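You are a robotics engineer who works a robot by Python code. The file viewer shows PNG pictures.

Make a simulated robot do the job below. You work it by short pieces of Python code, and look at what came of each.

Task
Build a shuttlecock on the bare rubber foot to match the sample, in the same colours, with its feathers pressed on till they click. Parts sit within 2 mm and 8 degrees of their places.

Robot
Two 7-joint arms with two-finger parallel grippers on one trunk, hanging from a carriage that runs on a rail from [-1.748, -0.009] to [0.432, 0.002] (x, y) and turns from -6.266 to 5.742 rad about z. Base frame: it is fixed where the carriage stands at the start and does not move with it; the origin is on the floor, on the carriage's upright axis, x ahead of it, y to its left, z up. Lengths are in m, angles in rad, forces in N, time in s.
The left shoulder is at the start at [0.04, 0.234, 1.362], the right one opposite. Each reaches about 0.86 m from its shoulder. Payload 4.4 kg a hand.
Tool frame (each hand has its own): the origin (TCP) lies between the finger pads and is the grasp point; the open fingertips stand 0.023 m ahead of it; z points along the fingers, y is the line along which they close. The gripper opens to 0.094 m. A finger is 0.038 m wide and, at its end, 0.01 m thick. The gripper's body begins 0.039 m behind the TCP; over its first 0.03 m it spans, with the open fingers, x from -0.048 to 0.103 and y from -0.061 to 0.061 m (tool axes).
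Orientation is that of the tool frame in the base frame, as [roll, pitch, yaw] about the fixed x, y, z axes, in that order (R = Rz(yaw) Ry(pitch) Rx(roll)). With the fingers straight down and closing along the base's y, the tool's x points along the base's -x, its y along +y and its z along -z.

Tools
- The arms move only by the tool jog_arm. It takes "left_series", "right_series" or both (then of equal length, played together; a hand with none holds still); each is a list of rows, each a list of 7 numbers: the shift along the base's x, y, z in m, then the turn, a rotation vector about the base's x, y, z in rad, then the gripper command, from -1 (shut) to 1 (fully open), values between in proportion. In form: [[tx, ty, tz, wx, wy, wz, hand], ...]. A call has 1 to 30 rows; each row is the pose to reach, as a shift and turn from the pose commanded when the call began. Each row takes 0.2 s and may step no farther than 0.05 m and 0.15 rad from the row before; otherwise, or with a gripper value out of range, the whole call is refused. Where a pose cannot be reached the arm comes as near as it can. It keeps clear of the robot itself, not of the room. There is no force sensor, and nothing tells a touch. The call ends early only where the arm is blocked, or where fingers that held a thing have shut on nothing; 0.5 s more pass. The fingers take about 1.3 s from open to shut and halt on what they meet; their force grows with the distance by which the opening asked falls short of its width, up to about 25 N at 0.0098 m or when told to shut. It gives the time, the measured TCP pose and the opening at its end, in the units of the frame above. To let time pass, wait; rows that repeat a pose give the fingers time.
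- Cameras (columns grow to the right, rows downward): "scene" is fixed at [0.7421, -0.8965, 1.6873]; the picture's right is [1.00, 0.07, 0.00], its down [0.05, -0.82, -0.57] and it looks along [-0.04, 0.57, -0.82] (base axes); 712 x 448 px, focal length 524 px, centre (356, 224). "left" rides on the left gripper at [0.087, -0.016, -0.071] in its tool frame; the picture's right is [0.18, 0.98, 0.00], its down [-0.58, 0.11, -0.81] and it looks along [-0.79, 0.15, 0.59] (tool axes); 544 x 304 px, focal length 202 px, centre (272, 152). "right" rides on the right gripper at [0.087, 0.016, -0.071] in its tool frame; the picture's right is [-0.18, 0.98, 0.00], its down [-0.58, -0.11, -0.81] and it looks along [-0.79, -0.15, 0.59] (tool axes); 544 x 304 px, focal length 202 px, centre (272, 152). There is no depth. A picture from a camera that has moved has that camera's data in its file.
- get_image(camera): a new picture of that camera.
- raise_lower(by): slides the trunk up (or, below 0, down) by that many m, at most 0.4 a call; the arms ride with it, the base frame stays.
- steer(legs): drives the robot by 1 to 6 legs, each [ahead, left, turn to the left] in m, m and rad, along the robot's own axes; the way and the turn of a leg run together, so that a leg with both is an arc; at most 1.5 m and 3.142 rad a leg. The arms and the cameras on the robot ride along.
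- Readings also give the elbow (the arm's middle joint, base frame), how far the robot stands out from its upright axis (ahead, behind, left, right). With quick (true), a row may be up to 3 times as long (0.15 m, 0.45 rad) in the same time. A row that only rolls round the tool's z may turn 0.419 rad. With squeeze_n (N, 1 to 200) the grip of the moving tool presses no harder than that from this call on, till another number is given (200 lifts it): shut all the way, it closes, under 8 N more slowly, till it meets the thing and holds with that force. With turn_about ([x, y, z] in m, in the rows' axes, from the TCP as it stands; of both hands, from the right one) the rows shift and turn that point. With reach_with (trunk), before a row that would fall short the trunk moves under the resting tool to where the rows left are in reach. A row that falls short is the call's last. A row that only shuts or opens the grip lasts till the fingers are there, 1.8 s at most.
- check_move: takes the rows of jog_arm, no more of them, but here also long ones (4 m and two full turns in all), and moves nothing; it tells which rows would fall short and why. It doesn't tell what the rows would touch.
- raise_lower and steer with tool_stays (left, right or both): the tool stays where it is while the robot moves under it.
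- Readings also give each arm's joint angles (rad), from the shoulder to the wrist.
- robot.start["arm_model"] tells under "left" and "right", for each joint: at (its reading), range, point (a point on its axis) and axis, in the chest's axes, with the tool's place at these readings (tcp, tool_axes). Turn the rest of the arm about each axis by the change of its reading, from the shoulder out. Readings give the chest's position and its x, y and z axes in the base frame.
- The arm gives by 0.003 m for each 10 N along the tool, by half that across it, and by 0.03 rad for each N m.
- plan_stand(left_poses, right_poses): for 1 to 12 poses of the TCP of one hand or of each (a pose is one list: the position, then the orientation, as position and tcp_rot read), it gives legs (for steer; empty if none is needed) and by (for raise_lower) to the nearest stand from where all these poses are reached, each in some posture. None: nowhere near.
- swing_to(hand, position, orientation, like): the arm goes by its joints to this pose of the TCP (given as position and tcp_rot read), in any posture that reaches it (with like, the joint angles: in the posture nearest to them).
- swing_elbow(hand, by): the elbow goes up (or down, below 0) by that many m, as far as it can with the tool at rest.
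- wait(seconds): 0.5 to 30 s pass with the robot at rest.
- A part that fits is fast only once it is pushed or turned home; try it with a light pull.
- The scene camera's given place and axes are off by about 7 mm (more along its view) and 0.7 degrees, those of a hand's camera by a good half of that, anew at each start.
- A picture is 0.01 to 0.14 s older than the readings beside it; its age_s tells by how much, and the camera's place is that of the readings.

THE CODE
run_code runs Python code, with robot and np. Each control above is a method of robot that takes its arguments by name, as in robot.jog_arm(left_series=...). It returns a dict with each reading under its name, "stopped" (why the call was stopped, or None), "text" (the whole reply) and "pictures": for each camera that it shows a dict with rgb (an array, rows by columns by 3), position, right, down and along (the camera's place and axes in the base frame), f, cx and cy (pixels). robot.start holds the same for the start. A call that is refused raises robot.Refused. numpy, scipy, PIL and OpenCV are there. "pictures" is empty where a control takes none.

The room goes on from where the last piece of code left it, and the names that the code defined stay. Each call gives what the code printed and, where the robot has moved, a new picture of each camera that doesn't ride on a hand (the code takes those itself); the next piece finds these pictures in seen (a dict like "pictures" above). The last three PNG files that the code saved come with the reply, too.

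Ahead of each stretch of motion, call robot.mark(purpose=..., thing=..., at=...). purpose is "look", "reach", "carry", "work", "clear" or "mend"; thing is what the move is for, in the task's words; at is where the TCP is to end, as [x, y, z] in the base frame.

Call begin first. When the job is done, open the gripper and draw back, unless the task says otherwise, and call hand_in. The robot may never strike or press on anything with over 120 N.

Request:
begin()

```text
The code runs in /workdir/runs/start0.
time_s: 0.0
left_position: [0.4464, -0.026, 1.0908]
left_tcp_rot: [-3.141, -0.001, -3.141]
left_finger_gap: 0.094
left_joint angles: [0.871, 0.133, -1.044, 1.758, 0.892, -2.011, 1.278]
left_elbow: [0.3361, 0.2583, 1.1333]
right_position: [0.2616, -0.3645, 1.0855]
right_tcp_rot: [3.141, 0.0, 3.141]
right_finger_gap: 0.0941
right_joint angles: [-0.066, 1.571, -0.407, 2.51, 1.18, -1.299, 0.991]
right_elbow: [0.07, -0.6098, 1.3477]
trunk travel left (down, up): [-0.499, 0.271]
robot x, y, heading: [-0.0005, 0.0023, -0.003]
stands out: [0.496, 0.094, 0.325, 0.679]
chest position: [-0.0001, 0.0004, 1.3606]
chest axes: [[1.0, 0.0, 0.0], [0.0, 1.0, 0.0], [0.0, 0.0, 1.0]]
at 0 s; pictures: scene
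```

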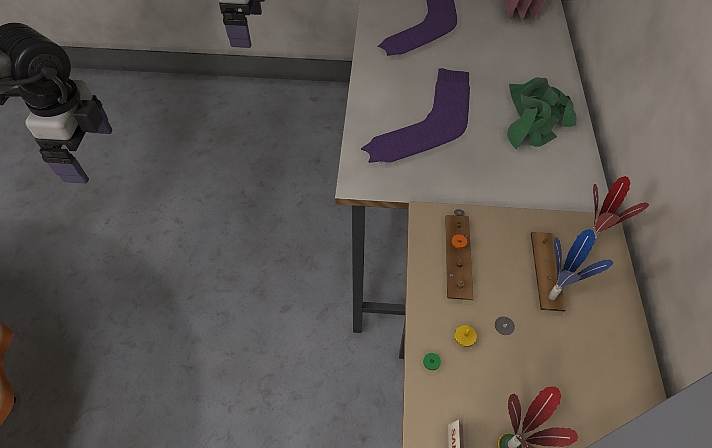

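```python
from PIL import Image
print(robot.start.keys())
print(robot.start['arm_model'])
for c in ['scene','left','right']:
    r=robot.get_image(camera=c)
    p=r['pictures'][c]
    print(c,{k:v for k,v in p.items() if k!='rgb'})
    im=Image.fromarray(p['rgb'])
    if c=='scene':
        S0=p
        im=im.crop((390,160,690,448)).resize((1500,1440),Image.LANCZOS)
    else: im=im.resize((1088,608),Image.LANCZOS)
    im.save(c+'.png')
```

```text
dict_keys(['stopped', 'text', 'time_s', 'left_position', 'left_tcp_rot', 'left_finger_gap', 'left_joint angles', 'left_elbow', 'right_position', 'right_tcp_rot', 'right_finger_gap', 'right_joint angles', 'right_elbow', 'trunk travel left (down, up)', 'robot x, y, heading', 'stands out', 'chest position', 'chest axes', 'pictures', 'arm_model'])
{'left': {'at': [0.87144, 0.13195, -1.04388, 1.75824, 0.89134, -2.0101, 1.27706], 'range': [[-1.15192, 2.96706], [-0.40143, 2.56563], [-2.56563, 2.56563], [0.03491, 2.51327], [-2.86234, 2.86234], [-2.00713, 2.00713], [-3.00197, 3.00197]], 'point': [[0.04, 0.1614, 0.0], [0.04, 0.2343, 0.0], [0.1252, 0.2491, -0.0717], [0.3369, 0.2568, -0.2292], [0.39, 0.1656, -0.2027], [0.448, -0.0261, -0.1086], [0.448, -0.0261, -0.1636]], 'axis': [[0.0, -1.0, 0.0], [0.6437, 0.0, 0.7653], [-0.7586, -0.1315, 0.6381], [-0.5058, -0.4985, -0.7041], [-0.2622, 0.8664, -0.4251], [-0.9571, -0.2896, 0.0001], [0.0002, -0.0002, 1.0]], 'slides': [False, False, False, False, False, False, False], 'tcp': [0.448, -0.0261, -0.2706], 'tool_axes': [[-1.0, -0.0001, 0.0002], [-0.0001, 1.0, 0.0002], [-0.0002, 0.0002, -1.0]]}, 'right': {'at': [-0.06685, 1.57132, -0.40596, 2.50996, 1.17914, -1.2987, 0.99205], 'range': [[-1.15192, 2.96706], [-0.40143, 2.56563], [-2.56563, 2.56563], [0.03491, 2.51327], [-2.86234, 2.86234], [-2.00713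, 2.00713], [-3.00197, 3.00197]], 'point': [[0.04, -0.1614, 0.0], [0.04, -0.2344, 0.0], [0.04, -0.3467, 0.0001], [0.0679, -0.6089, -0.014], [0.1451, -0.5433, -0.0536], [0.2614, -0.3647, -0.1132], [0.2614, -0.3647, -0.1682]], 'axis': [[0.0, -1.0, 0.0], [-0.9978, 0.0, 0.0668], [0.0, -1.0, 0.0006], [0.4555, 0.0005, 0.8903], [0.5256, 0.807, -0.2694], [0.838, -0.5457, 0.0003], [-0.0001, -0.0007, -1.0]], 'slides': [False, False, False, False, False, False, False], 'tcp': [0.2614, -0.3648, -0.2752], 'tool_axes': [[-1.0, -0.0014, 0.0001], [-0.0014, 1.0, -0.0007], [-0.0001, -0.0007, -1.0]]}}
scene {'position': array([ 0.7421, -0.8965,  1.6873]), 'right': array([0.9978, 0.0663, 0.    ]), 'down': array([ 0.0544, -0.8187, -0.5717]), 'along': array([-0.0379,  0.5704, -0.8205]), 'f': 523.9, 'cx': 356.0, 'cy': 224.0, 'age_s': 0.067}
left {'position': array([ 0.3626, -0.0427,  1.1625]), 'right': array([-1.838e-01,  9.830e-01,  5.000e-04]), 'down': array([0.5803, 0.1081, 0.8072]), 'along': array([ 0.7935,  0.1488, -0.5902]), 'f': 202.3, 'cx': 272.0, 'cy': 152.0, 'age_s': 0.041}
right {'position': array([ 0.1752, -0.3478,  1.1565]), 'right': array([ 1.832e-01,  9.831e-01, -3.000e-04]), 'down': array([ 0.5809, -0.108 ,  0.8067]), 'along': array([ 0.7931, -0.148 , -0.5909]), 'f': 202.3, 'cx': 272.0, 'cy': 152.0, 'age_s': 0.024}
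at 0 s; pictures: scene.png, left.png, right.png
```

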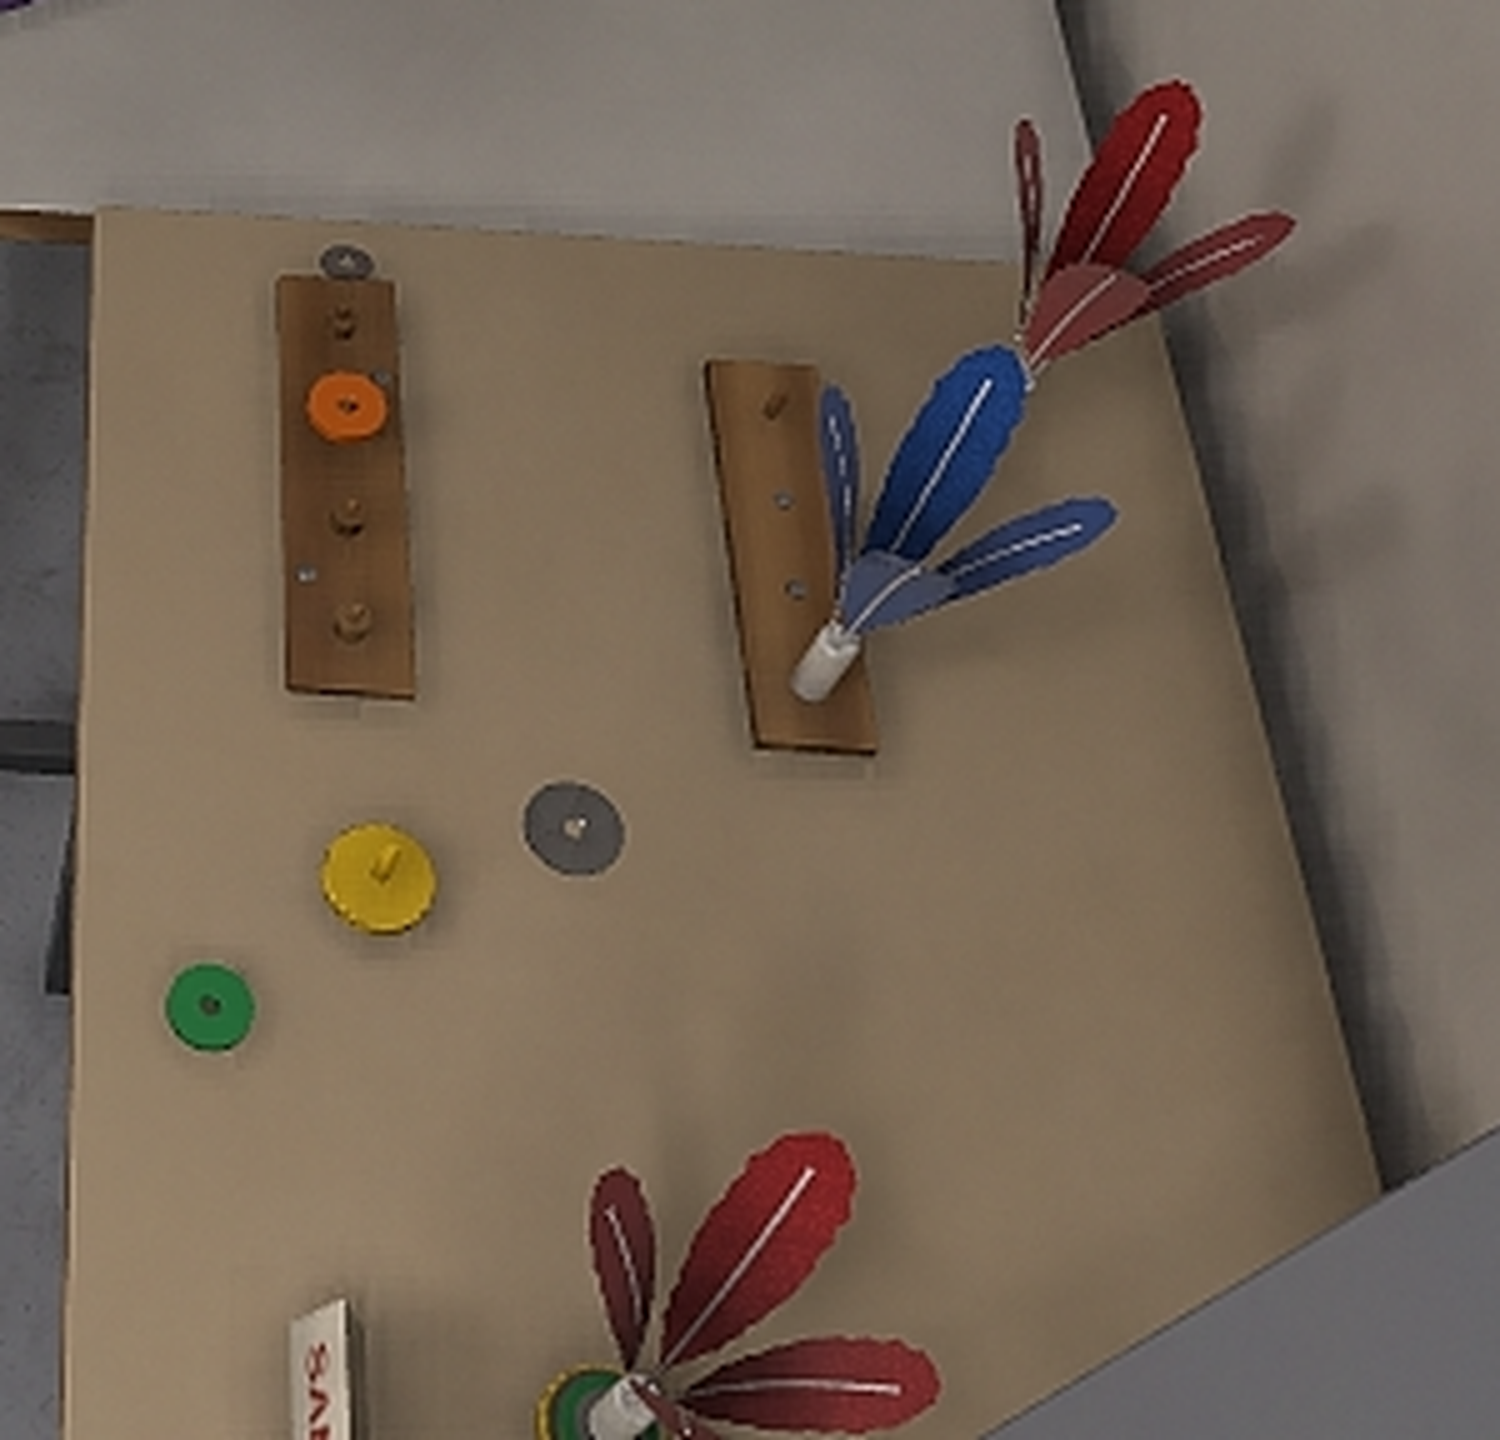

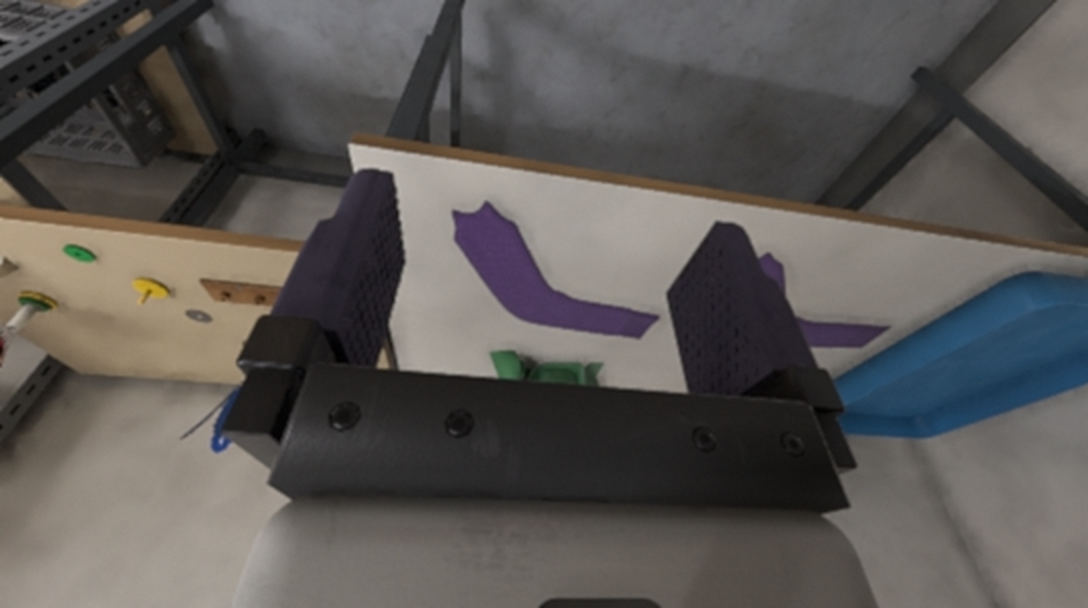

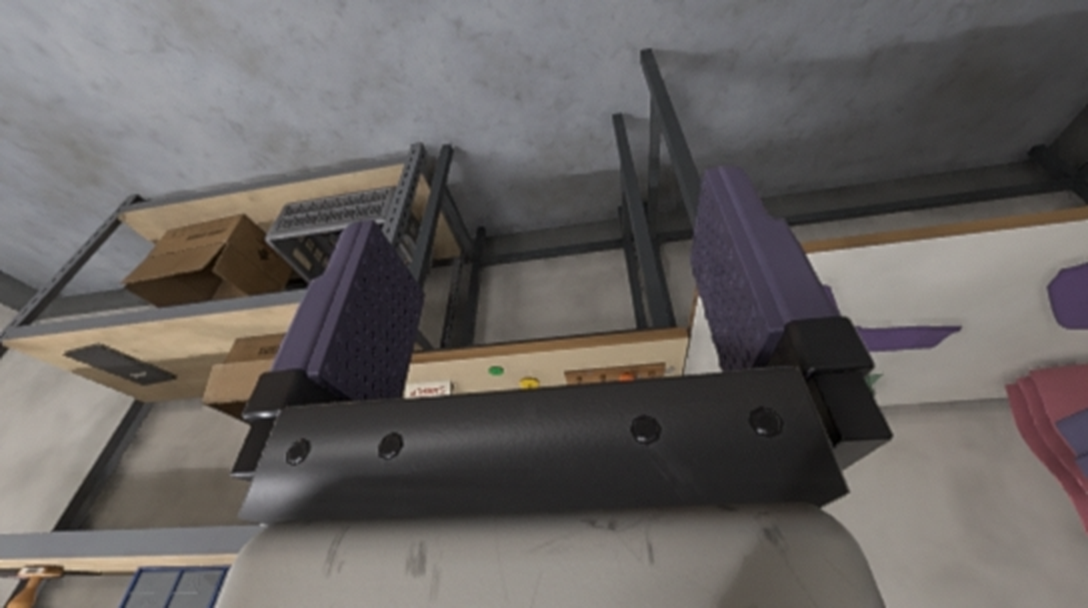

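```python
import cv2
from scipy.spatial.transform import Rotation as Rot
def pic(c):
    return robot.get_image(camera=c)['pictures'][c]
def ray(p,u,v):
    d=np.array(p['along'])+np.array(p['right'])*(u-p['cx'])/p['f']+np.array(p['down'])*(v-p['cy'])/p['f']
    return np.array(p['position']),d/np.linalg.norm(d)
def tri(obs):
    A=np.zeros((3,3));b=np.zeros(3)
    for p,u,v in obs:
        o,d=ray(p,u,v);M=np.eye(3)-np.outer(d,d);A+=M;b+=M@o
    X=np.linalg.solve(A,b)
    return X,[np.linalg.norm(np.cross(X-ray(*o)[0],ray(*o)[1])) for o in obs]
def onz(p,u,v,z):
    o,d=ray(p,u,v);return o+d*(z-o[2])/d[2]
def proj(p,X):
    d=np.array(X)-p['position'];z=d@p['along']
    return np.array([p['cx']+p['f']*(d@p['right'])/z,p['cy']+p['f']*(d@p['down'])/z]).T
def crop(p,box,s,name,rot=False):
    im=Image.fromarray(p['rgb']).crop(box);im=im.resize((im.width*s,im.height*s),Image.BICUBIC)
    if rot: im=im.rotate(180)
    im.save(name)
L0=pic('left');R0=pic('right')
print(tri([(S0,432,361.5),(L0,39.5,126.5),(R0,248,185)]))
print(tri([(S0,466,336),(L0,75,144),(R0,264.5,191)]))
print(tri([(S0,505,325.5),(L0,99.5,158)]))
crop(L0,(0,100,150,240),8,'a.png',True)
crop(R0,(190,150,370,215),8,'b.png',True)
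crop(S0,(430,370,600,448),9,'c.png')
```

```text
(array([ 0.85162139, -0.56515205,  0.79922265]), [np.float64(0.002853427450828672), np.float64(0.0004277704109165759), np.float64(0.0030388191315573717)])
(array([ 0.91323709, -0.51416288,  0.80087105]), [np.float64(0.0025040824534792797), np.float64(0.0004860915990137735), np.float64(0.0027743978385616525)])
(array([ 0.98691898, -0.48513712,  0.79710844]), [np.float64(0.0003640054619584183), np.float64(0.000364005461958663)])
at 0 s; pictures: a.png, b.png, c.png
```

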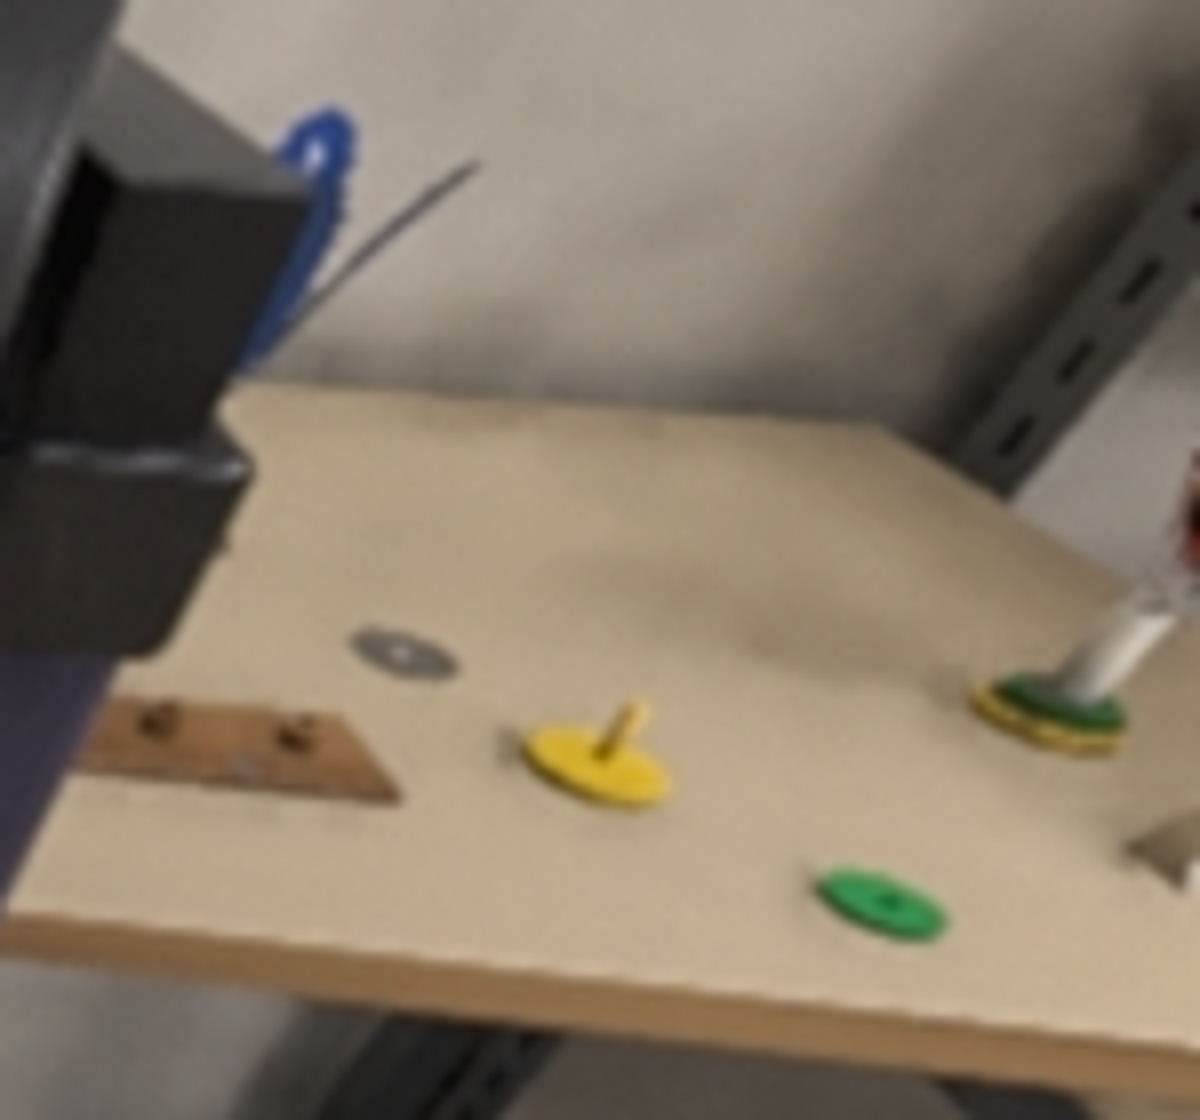

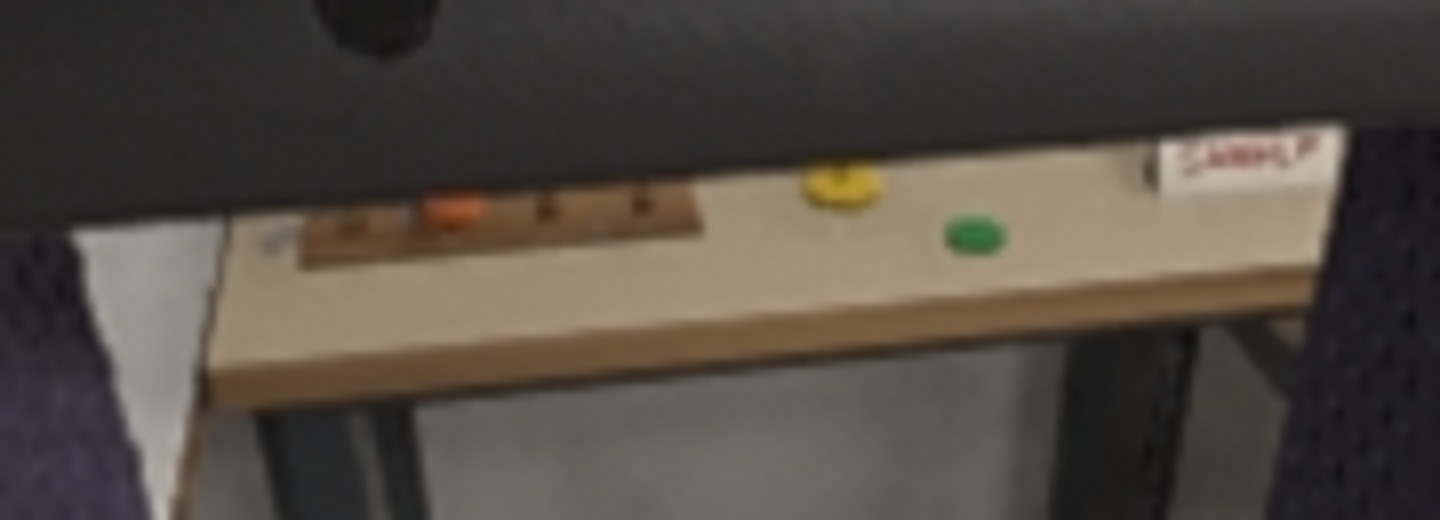

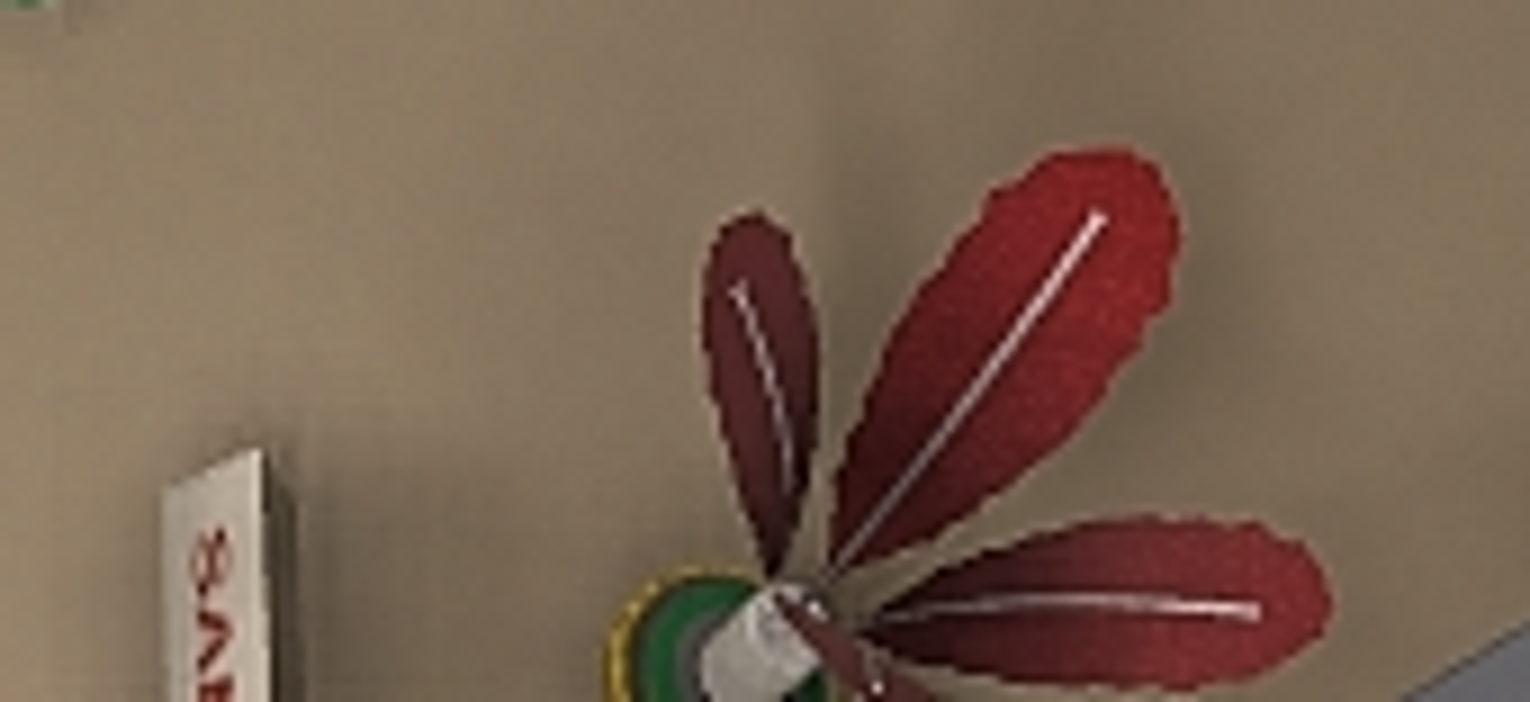

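```python
np.set_printoptions(precision=4,suppress=True)
def sc(x,y): return (390+x/5-0.5,160+y/5-0.5)
Z=0.797
for n,xy,z in [('green',(210,1006),Z+.003),('foot',(378,876),Z+.005),('big',(574,828),Z),('small',(347,263),Z),('orange',(347,406),Z+.02),
   ('rack1a',(277,277),Z+.006),('rack1b',(394,282),Z+.006),('rack1c',(413,696),Z+.006),('rack1d',(287,689),Z+.006),
   ('rack2a',(707,361),Z+.006),('rack2b',(815,367),Z+.006),('rack2c',(877,750),Z+.006),('rack2d',(757,743),Z+.006),
   ('bluetube',(812,685),Z+.006),('redtop',(1020,385),Z+.045),('sample',(598,1420),Z+.005),('sign',(292,1325),Z),
   ('tc1',(97,208),Z),('tc2',(66,1430),Z),('tc3',(1160,330),Z),('tc4',(1380,1185),Z)]:
    print(n,onz(S0,*sc(*xy),z))
for n,a,b in [('green',(166,1006),(255,1006)),('foot',(320,876),(437,876)),('big',(524,828),(625,828)),('small',(320,263),(375,263)),('orange',(307,406),(387,406))]:
    print(n,np.linalg.norm(onz(S0,*sc(*a),Z)-onz(S0,*sc(*b),Z)))
acc=np.mean([pic('scene')['rgb'].astype(float) for i in range(6)],0)
Sa=dict(S0);Sa['rgb']=acc.round().astype(np.uint8)
crop(Sa,(530,165,660,320),9,'a.png')
crop(Sa,(435,198,485,258),20,'b.png')
crop(Sa,(415,305,525,380),12,'c.png')
```

```text
green [ 0.852  -0.5613  0.8   ]
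foot [ 0.9127 -0.5097  0.802 ]
big [ 0.986  -0.4841  0.797 ]
small [ 0.915  -0.2328  0.797 ]
orange [ 0.9079 -0.3182  0.817 ]
rack1a [ 0.8844 -0.2464  0.803 ]
rack1b [ 0.9329 -0.2458  0.803 ]
rack1c [ 0.9293 -0.4373  0.803 ]
rack1d [ 0.8824 -0.4375  0.803 ]
rack2a [ 1.0579 -0.2772  0.803 ]
rack2b [ 1.1013 -0.2773  0.803 ]
rack2c [ 1.099  -0.4482  0.803 ]
rack2d [ 1.0552 -0.4483  0.803 ]
bluetube [ 1.079  -0.4228  0.803 ]
redtop [ 1.1634 -0.3078  0.842 ]
sample [ 0.973  -0.6904  0.802 ]
sign [ 0.8774 -0.6663  0.797 ]
tc1 [ 0.8098 -0.2106  0.797 ]
tc2 [ 0.8042 -0.7036  0.797 ]
tc3 [ 1.2488 -0.245   0.797 ]
tc4 [ 1.2447 -0.5964  0.797 ]
green 0.03119486309015178
foot 0.04224504986635336
big 0.036878374855960155
small 0.02314891155782649
orange 0.032418219902452035
at 0 s; pictures: a.png, b.png, c.png
```

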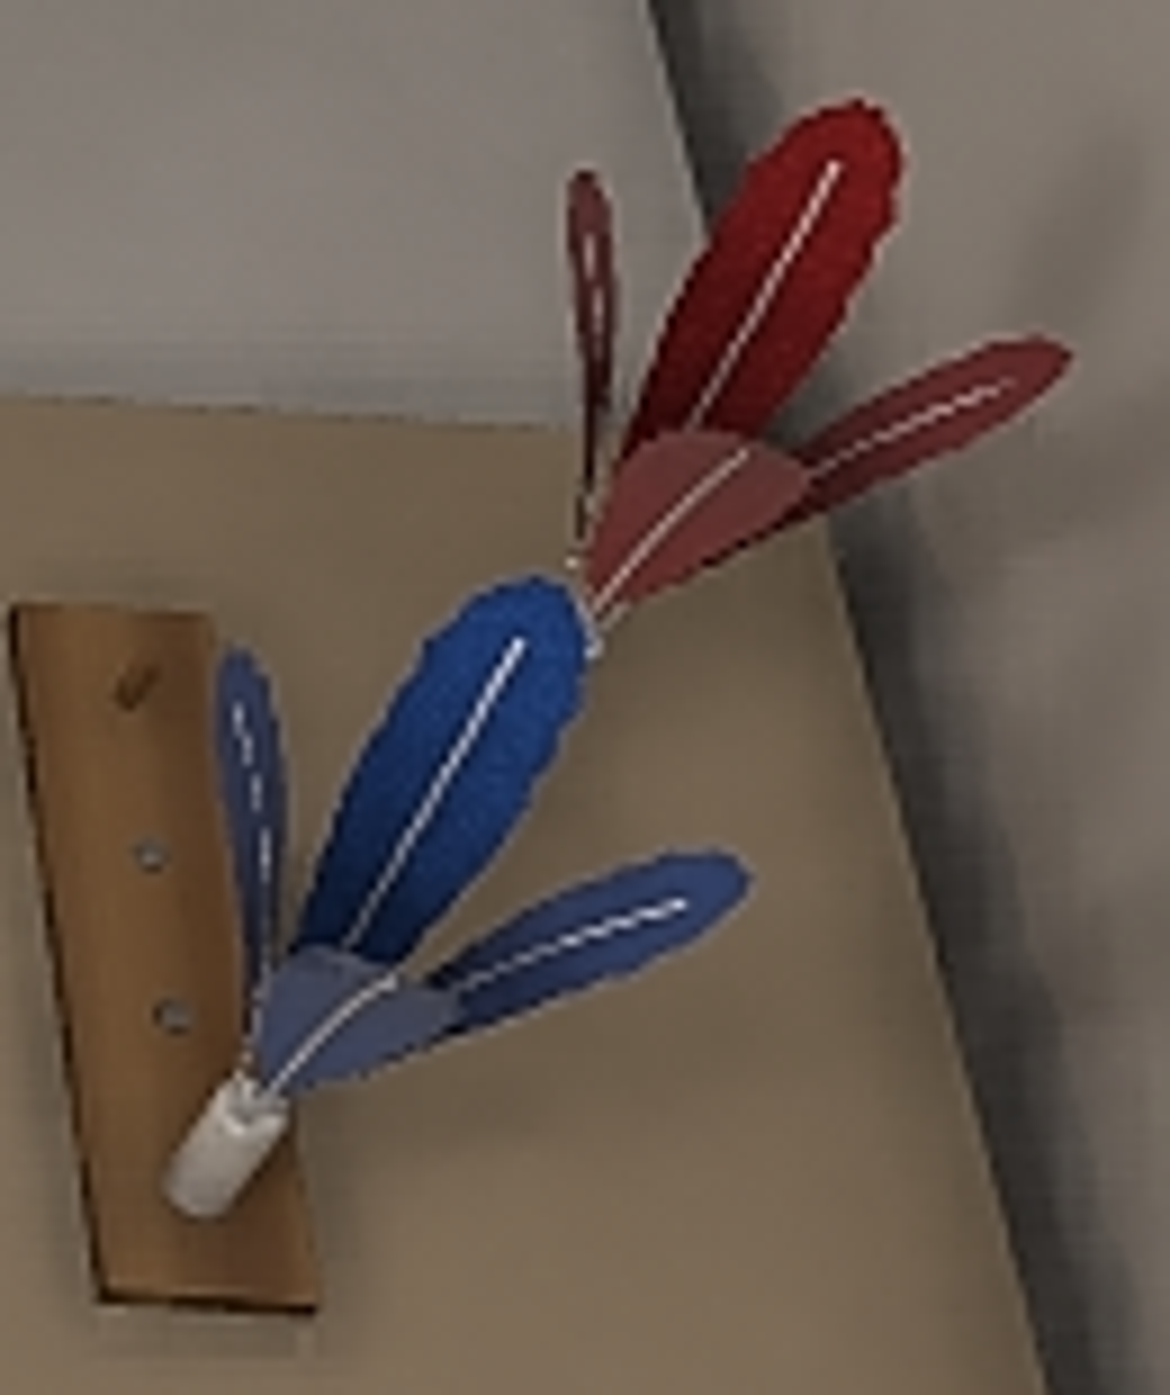

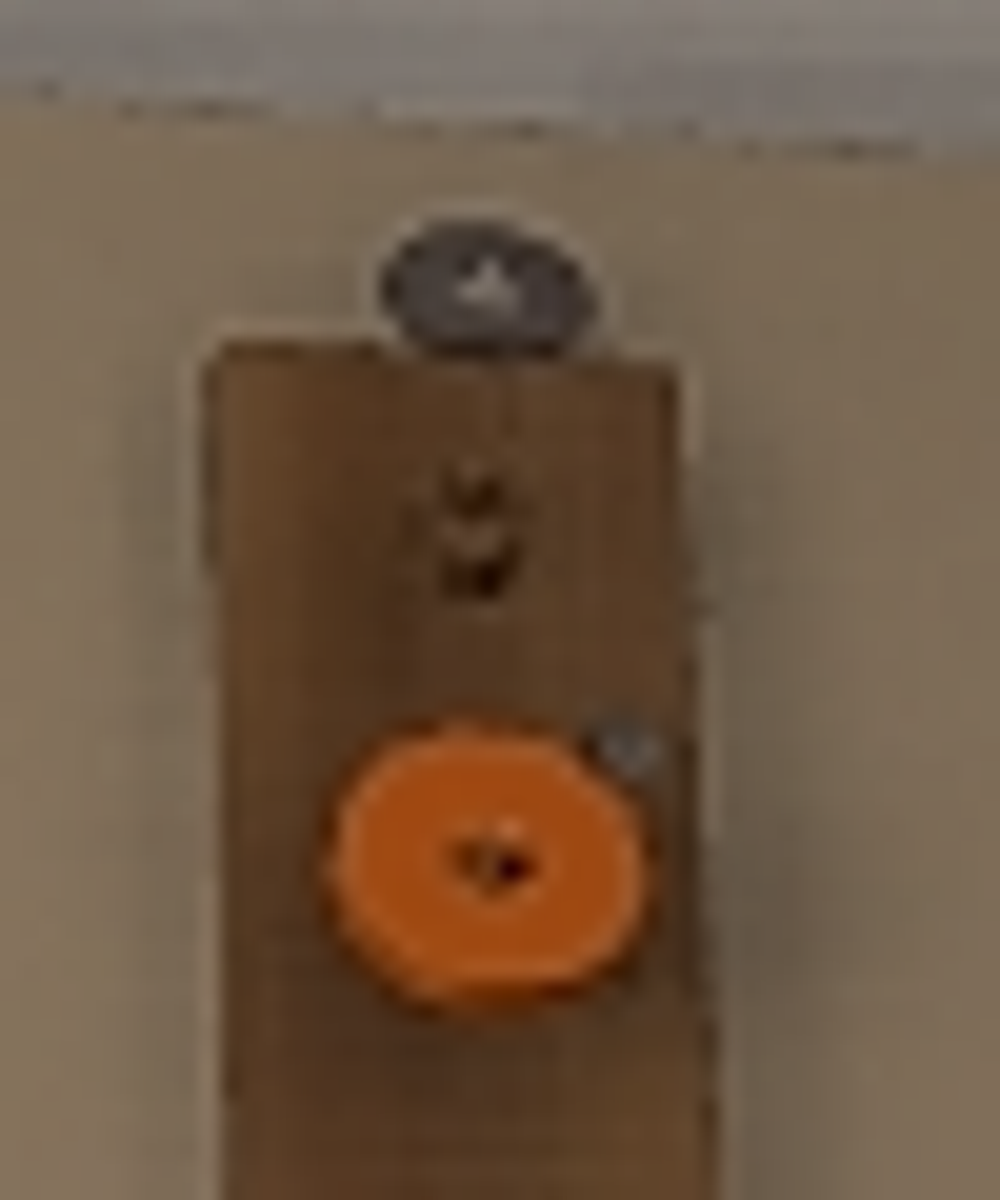

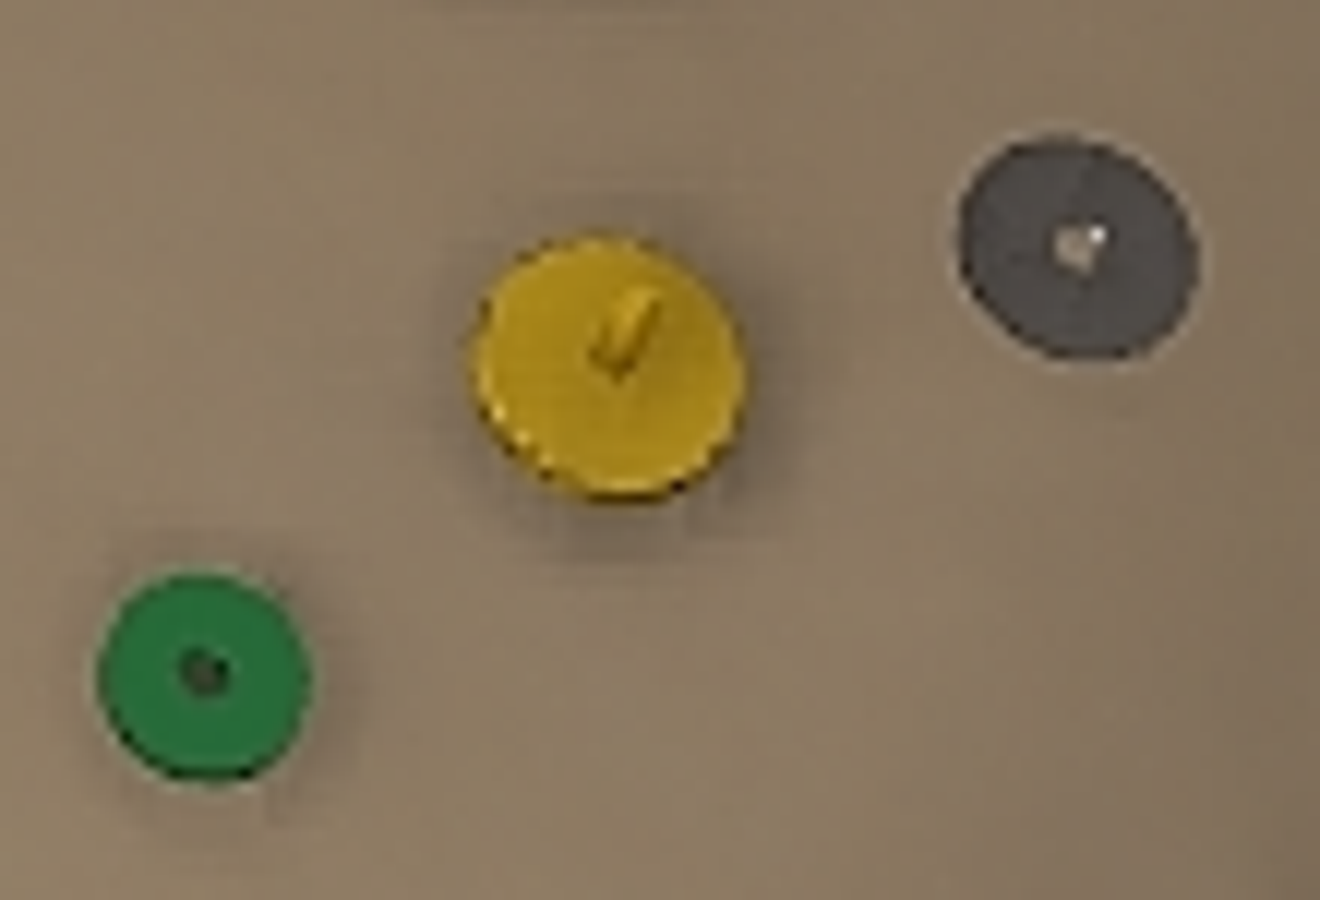

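```python
from scipy.optimize import least_squares
def a2(x,y): return (530+x/9-.5,165+y/9-.5)
def fitfe(tips,c):
    def f(q):
        z,r,a=q
        return np.concatenate([proj(S0,[c[0]+r*np.cos(a-i*np.pi/2),c[1]+r*np.sin(a-i*np.pi/2),z])-np.array(t) for i,t in enumerate(tips)])
    s=least_squares(f,[0.97,.05,2.8]);return s.x,s.fun
print(fitfe([a2(235,650),a2(535,578),a2(748,870)],(1.079,-.4228)))
print(fitfe([a2(585,170),a2(865,102),a2(1072,350)],(1.1634,-.3078)))
print(fitfe([sc(615,1168),sc(835,1135),sc(938,1387)],(.973,-.6904)))
AM=robot.start['arm_model']
def fk(h,q):
    m=AM[h];R=np.eye(3);t=np.zeros(3);pts=[]
    for i in range(7):
        a=np.array(m['axis'][i]);a=a/np.linalg.norm(a);p=np.array(m['point'][i])
        pts.append(R@p+t)
        Ri=Rot.from_rotvec(a*(q[i]-m['at'][i])).as_matrix()
        t=R@(p-Ri@p)+t;R=R@Ri
    return R@np.array(m['tcp'])+t,R@np.array(m['tool_axes']).T,np.array(pts)
DOWN=np.diag([-1.,1,-1])
def ori(yaw,tilt=0):
    # yaw: heading of the way the camera looks; tilt: fingers raised from straight down toward that heading
    return Rot.from_euler('z',yaw).as_matrix()@Rot.from_euler('y',-tilt).as_matrix()@DOWN
def ik(h,P,R,ch,th,q0):
    Rc=Rot.from_euler('z',th).as_matrix();Pl=Rc.T@(np.array(P)-ch);Rl=Rc.T@R
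    rg=np.array(AM[h]['range'])
    def f(q):
        p,r,_=fk(h,q);return np.concatenate([(p-Pl)*10,Rot.from_matrix(r@Rl.T).as_rotvec()*3,0.03*(q-q0)])
    s=least_squares(f,np.clip(q0,rg[:,0]+.02,rg[:,1]-.02),bounds=(rg[:,0]+.01,rg[:,1]-.01))
    return s.x,np.linalg.norm(s.fun[:6]),Rc@fk(h,s.x)[2][3]+ch
poses=[('look',[.90,-.62,.88],ori(-.7,0)),('big',[.986,-.484,.82],ori(0)),('foot',[.913,-.51,.83],ori(0)),('green',[.852,-.561,.82],ori(0)),('small-',[.915,-.233,.82],ori(-1.57)),('small+',[.915,-.233,.82],ori(1.57)),('red',[1.163,-.308,.83],ori(-.4,1.0)),('footf',[.913,-.51,.85],ori(-.4,1.0))]
for th in [0,.3]:
  for dz in [0,-.1]:
    print(th,dz)
    for n,P,R in poses:
        print(n,*ik('right',P,R,np.array([.42,0,1.36+dz]),th,np.array(AM['right']['at'])))
```

```text
(array([0.9695, 0.0462, 2.7211]), array([-0.2501,  1.3976,  1.4856, -0.2717, -0.0935, -0.368 ]))
(array([0.9745, 0.0458, 2.7515]), array([0.6603, 1.6811, 1.0782, 0.0436, 0.9823, 0.1137]))
(array([0.9801, 0.0458, 2.5461]), array([-2.0155, -1.9043,  0.4332, -1.2153, -2.9818, -1.7586]))
0 0
look [ 0.5482  0.8776 -0.5844  0.8341  1.0739 -1.2524  0.4275] 0.0023015014304171746 [ 0.6139 -0.5115  1.1581]
big [ 0.7652  0.5365 -0.7575  0.5054  0.9615 -1.135  -0.1787] 0.005758486001284465 [ 0.707  -0.4074  1.1357]
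foot [ 0.5109  0.7892 -0.7257  0.9964  1.0129 -1.1896  0.0074] 0.0019003086076211264 [ 0.6166 -0.4856  1.1285]
green [ 0.3514  0.9084 -0.662   1.0684  1.0871 -1.1162 -0.0537] 0.0017300810600408294 [ 0.5677 -0.5179  1.1381]
small- [ 0.4072  0.4027 -0.6593  1.3232  0.5594 -1.4531  2.0405] 0.000939320800237961 [ 0.6221 -0.3636  1.0465]
small+ [ 0.6332  0.5635 -1.1354  1.3238  0.8533 -1.2626 -0.8715] 0.0015020190690175719 [ 0.667  -0.4105  1.1004]
red [ 0.8934  0.1153 -1.2899  0.1887 -0.3144 -0.3878  1.8326] 0.24677170911129073 [ 0.758  -0.2476  1.1314]
footf [-0.0257  0.6466 -0.2087  1.3882 -0.2392 -0.494   1.0921] 0.0017527492069477368 [ 0.4828 -0.4549  1.0566]
0 -0.1
look [ 0.5255  1.039  -0.5252  1.1366  1.1296 -1.4402  0.5666] 0.0014300146748067381 [ 0.5855 -0.5492  1.0976]
big [ 0.7209  0.7484 -0.7457  0.9983  0.9923 -1.3873  0.0502] 0.0019391645815042945 [ 0.6679 -0.4737  1.0582]
foot [ 0.5066  0.9481 -0.6638  1.31    1.0622 -1.3843  0.1406] 0.0012487018746747975 [ 0.5951 -0.5274  1.0673]
green [ 0.31    1.0884 -0.5799  1.378   1.1467 -1.2786  0.0834] 0.0011529158829945423 [ 0.5426 -0.5582  1.0881]
small- [ 0.4511  0.4884 -0.633   1.6023  0.6475 -1.6976  2.1419] 0.0007945342517373197 [ 0.6307 -0.3938  0.9656]
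small+ [ 0.6964  0.669  -1.0732  1.6027  0.9175 -1.4779 -0.7778] 0.001159151201610001 [ 0.6708 -0.4451  1.0312]
red [ 0.811   0.3185 -0.8918  0.7804 -0.1876 -0.7138  1.3027] 0.0028411709109532643 [ 0.7369 -0.3286  1.024 ]
footf [-0.049   0.9058 -0.2929  1.6989 -0.0696 -0.7336  1.1913] 0.0011071095373287026 [ 0.4783 -0.5236  1.0207]
0.3 0
look [-0.1747  1.2164 -0.278   1.0519  1.4661 -1.0064  0.5305] 0.0011758420642764603 [ 0.6358 -0.5431  1.2189]
big [ 0.296   0.9482 -0.5681  0.9364  1.1664 -1.0821  0.0382] 0.0020433583240073347 [ 0.7033 -0.4659  1.1458]
foot [-0.0179  1.1243 -0.4963  1.2188  1.2599 -0.9682  0.1565] 0.0012846334611218303 [ 0.6487 -0.5215  1.1844]
green [-0.2709  1.1981 -0.4121  1.2323  1.3904 -0.8136  0.0618] 0.0013401651375127143 [ 0.6178 -0.5445  1.2097]
small- [ 0.1107  0.6809 -0.4566  1.5643  0.6695 -1.388   2.2212] 0.0007086067290052876 [ 0.6523 -0.4091  1.0653]
small+ [ 0.369   0.8944 -0.9647  1.5648  0.8849 -1.1637 -0.6813] 0.001174180500590829 [ 0.7126 -0.4437  1.1291]
red [ 0.5721  0.5414 -0.7861  0.7325 -0.3712 -0.6223  1.6637] 0.0036206166813892065 [ 0.7686 -0.3197  1.0926]
footf [-0.4278  0.5207  0.3296  1.5126 -0.184  -0.4333  0.9714] 0.0016048210595542354 [ 0.4842 -0.4298  1.0568]
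0.3 -0.1
look [-0.1293  1.6274 -0.6852  1.3109  1.9085 -0.8127  0.5875] 0.001111212776657044 [ 0.6615 -0.5632  1.2583]
big [ 0.202   1.1559 -0.486   1.2716  1.2381 -1.2162  0.2041] 0.0012227595492289977 [ 0.6844 -0.5162  1.1046]
foot [-0.1872  1.3972 -0.4043  1.4993  1.4128 -0.9733  0.297 ] 0.0008456211377797367 [ 0.6492 -0.5583  1.1792]
green [-0.263   1.6012 -0.6965  1.5197  1.6936 -0.6163  0.1781] 0.001468522197588931 [ 0.6583 -0.5641  1.2454]
small- [ 0.1345  0.8138 -0.417   1.8323  0.7937 -1.5832  2.3441] 0.0006682903348036558 [ 0.6666 -0.445   0.9999]
small+ [ 0.3846  1.022  -0.8515  1.8327  0.9642 -1.3584 -0.609 ] 0.0009501748922329015 [ 0.7138 -0.4761  1.0681]
red [ 0.4951  0.7065 -0.6557  1.1882 -0.1473 -0.8835  1.3863] 0.0015115171748476617 [ 0.7508 -0.3823  1.0103]
footf [-0.4713  1.496  -0.5438  1.8178 -0.3867 -0.9048  2.3654] 0.001927913787452434 [ 0.6412 -0.5666  1.2086]
at 0 s; pictures: none, as the robot has not moved
```

```python
crop(Sa,(0,10,140,200),7,'a.png')
def oriB(yaw,tilt): return ori(yaw,tilt)@Rot.from_euler('z',np.pi).as_matrix()
for th in [0,.25]:
  for dz in [-.08,-.18]:
    print(th,dz)
    for n,P,R in [('red',[1.15,-.305,.84],oriB(-.4,1.3)),('red0',[1.15,-.305,.84],oriB(0,1.3)),('red-1',[1.16,-.3,.84],oriB(-1.15,1.3)),('foot',[.9,-.505,.85],oriB(-.4,1.3))]:
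        print(n,*ik('right',P,R,np.array([.42,0,1.36+dz]),th,np.array([.5,.7,-.6,1.2,0,-.8,-1.6])))
```

```text
0 -0.08
red [ 0.7457  0.3013 -0.9551  0.745  -0.7726 -0.7082 -1.3006] 0.0013891565585246299 [ 0.7211 -0.3212  1.024 ]
red0 [ 0.5764  0.2391 -0.3285  0.8065 -0.7094 -0.0697 -2.0321] 0.0026133238603641435 [ 0.6844 -0.3134  0.9891]
red-1 [ 0.9681 -0.0251 -1.006   0.1809 -0.5247 -1.1884 -1.129 ] 0.4565244678352721 [ 0.7774 -0.1986  1.082 ]
foot [-0.0189  0.9544 -0.5579  1.6147 -0.7846 -0.7527 -1.2194] 0.0007567528829143319 [ 0.4822 -0.5304  1.0496]
0 -0.18
red [ 0.7242  0.4286 -0.8324  1.1523 -0.5053 -0.8693 -1.6973] 0.0003094338121374209 [ 0.7078 -0.369   0.9316]
red0 [ 0.7075  0.5556 -0.8486  1.193  -0.3157 -0.4319 -1.8846] 0.0002561997671991255 [ 0.6906 -0.412   0.9422]
red-1 [ 1.0827 -0.029  -0.9957  0.204  -0.4785 -1.2818 -1.2585] 0.030535441794457097 [ 0.7979 -0.1973  1.0199]
foot [-0.0309  1.1653 -0.5135  1.8894 -0.5104 -0.8806 -1.3536] 0.0006646830333191106 [ 0.4823 -0.5725  1.0174]
0.25 -0.08
red [ 0.4955  0.6173 -0.7569  1.0963 -0.6686 -0.8585 -1.3546] 0.0005571184554119967 [ 0.7319 -0.368   1.0113]
red0 [ 0.3499  0.6207 -0.4641  1.1216 -0.8209 -0.3165 -1.4993] 0.0015506051275970612 [ 0.6972 -0.3842  0.9958]
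red-1 [ 0.9084  0.2045 -0.9465  0.2177 -0.4551 -1.2606 -1.0845] 0.018574645650241008 [ 0.8244 -0.1915  1.0658]
foot [-0.1971  1.3013 -0.8043  1.7082 -0.7493 -1.1175 -0.7116] 0.0008909870950954441 [ 0.6022 -0.5618  1.1567]
0.25 -0.18
red [ 0.4918  0.742  -0.6737  1.4176 -0.4448 -1.005  -1.6222] 0.00023192086249116433 [ 0.729  -0.4094  0.9366]
red0 [ 0.4184  0.8564 -0.6327  1.4386 -0.3699 -0.5409 -1.7137] 0.00025539262235221974 [ 0.7082 -0.4478  0.9533]
red-1 [ 0.7837  0.4461 -0.7599  0.9332 -0.4957 -1.6068 -1.4166] 0.0004213605777029836 [ 0.8049 -0.2904  0.9501]
foot [ 0.0597  1.5936 -1.0883  1.9842 -0.5799 -1.2116 -0.6838] 0.0009460527580781695 [ 0.6247 -0.5767  1.1618]
at 0 s; pictures: a.png
```

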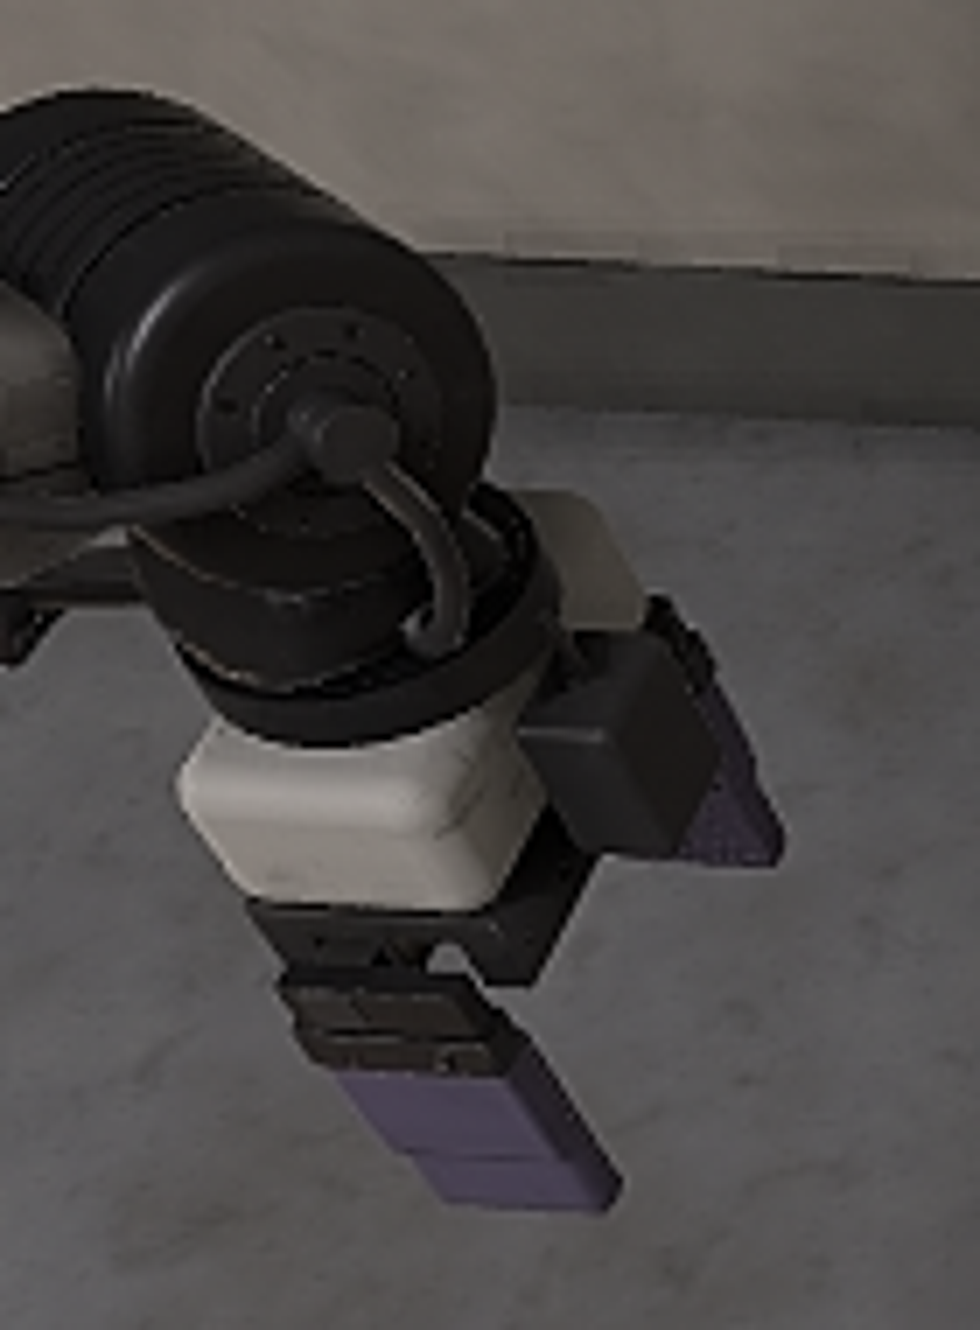

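```python
th=.25;d=.42/np.sinc(th/2/np.pi)
robot.mark(purpose='reach',thing='shuttlecock parts',at=[.764,-.289,.986])
r=robot.steer(legs=[[d*np.cos(th/2),-d*np.sin(th/2),th]])
print(r['text'])
R1=pic('right');L1=pic('left');r1=r
crop(R1,(0,0,544,304),3,'a.png',True);crop(L1,(0,0,544,304),3,'b.png',True)
```

```text
time_s: 3.0
left_position: [0.8644, 0.0878, 1.0902]
left_tcp_rot: [-3.14, -0.001, -2.892]
left_finger_gap: 0.094
left_joint angles: [0.871, 0.133, -1.044, 1.758, 0.892, -2.011, 1.278]
left_elbow: [0.6894, 0.3339, 1.1307]
right_position: [0.7675, -0.2854, 1.0855]
right_tcp_rot: [3.142, 0.001, -2.889]
right_finger_gap: 0.0941
right_joint angles: [-0.066, 1.571, -0.407, 2.51, 1.18, -1.299, 0.991]
right_elbow: [0.6405, -0.5712, 1.348]
trunk travel left (down, up): [-0.499, 0.271]
robot x, y, heading: [0.4242, 0.0039, 0.249]
stands out: [0.496, 0.094, 0.325, 0.679]
chest position: [0.425, 0.002, 1.3619]
chest axes: [[0.9692, 0.2464, 0.0001], [-0.2464, 0.9692, 0.0002], [0.0, -0.0002, 1.0]]
at 3 s; pictures: scene, a.png, b.png
```

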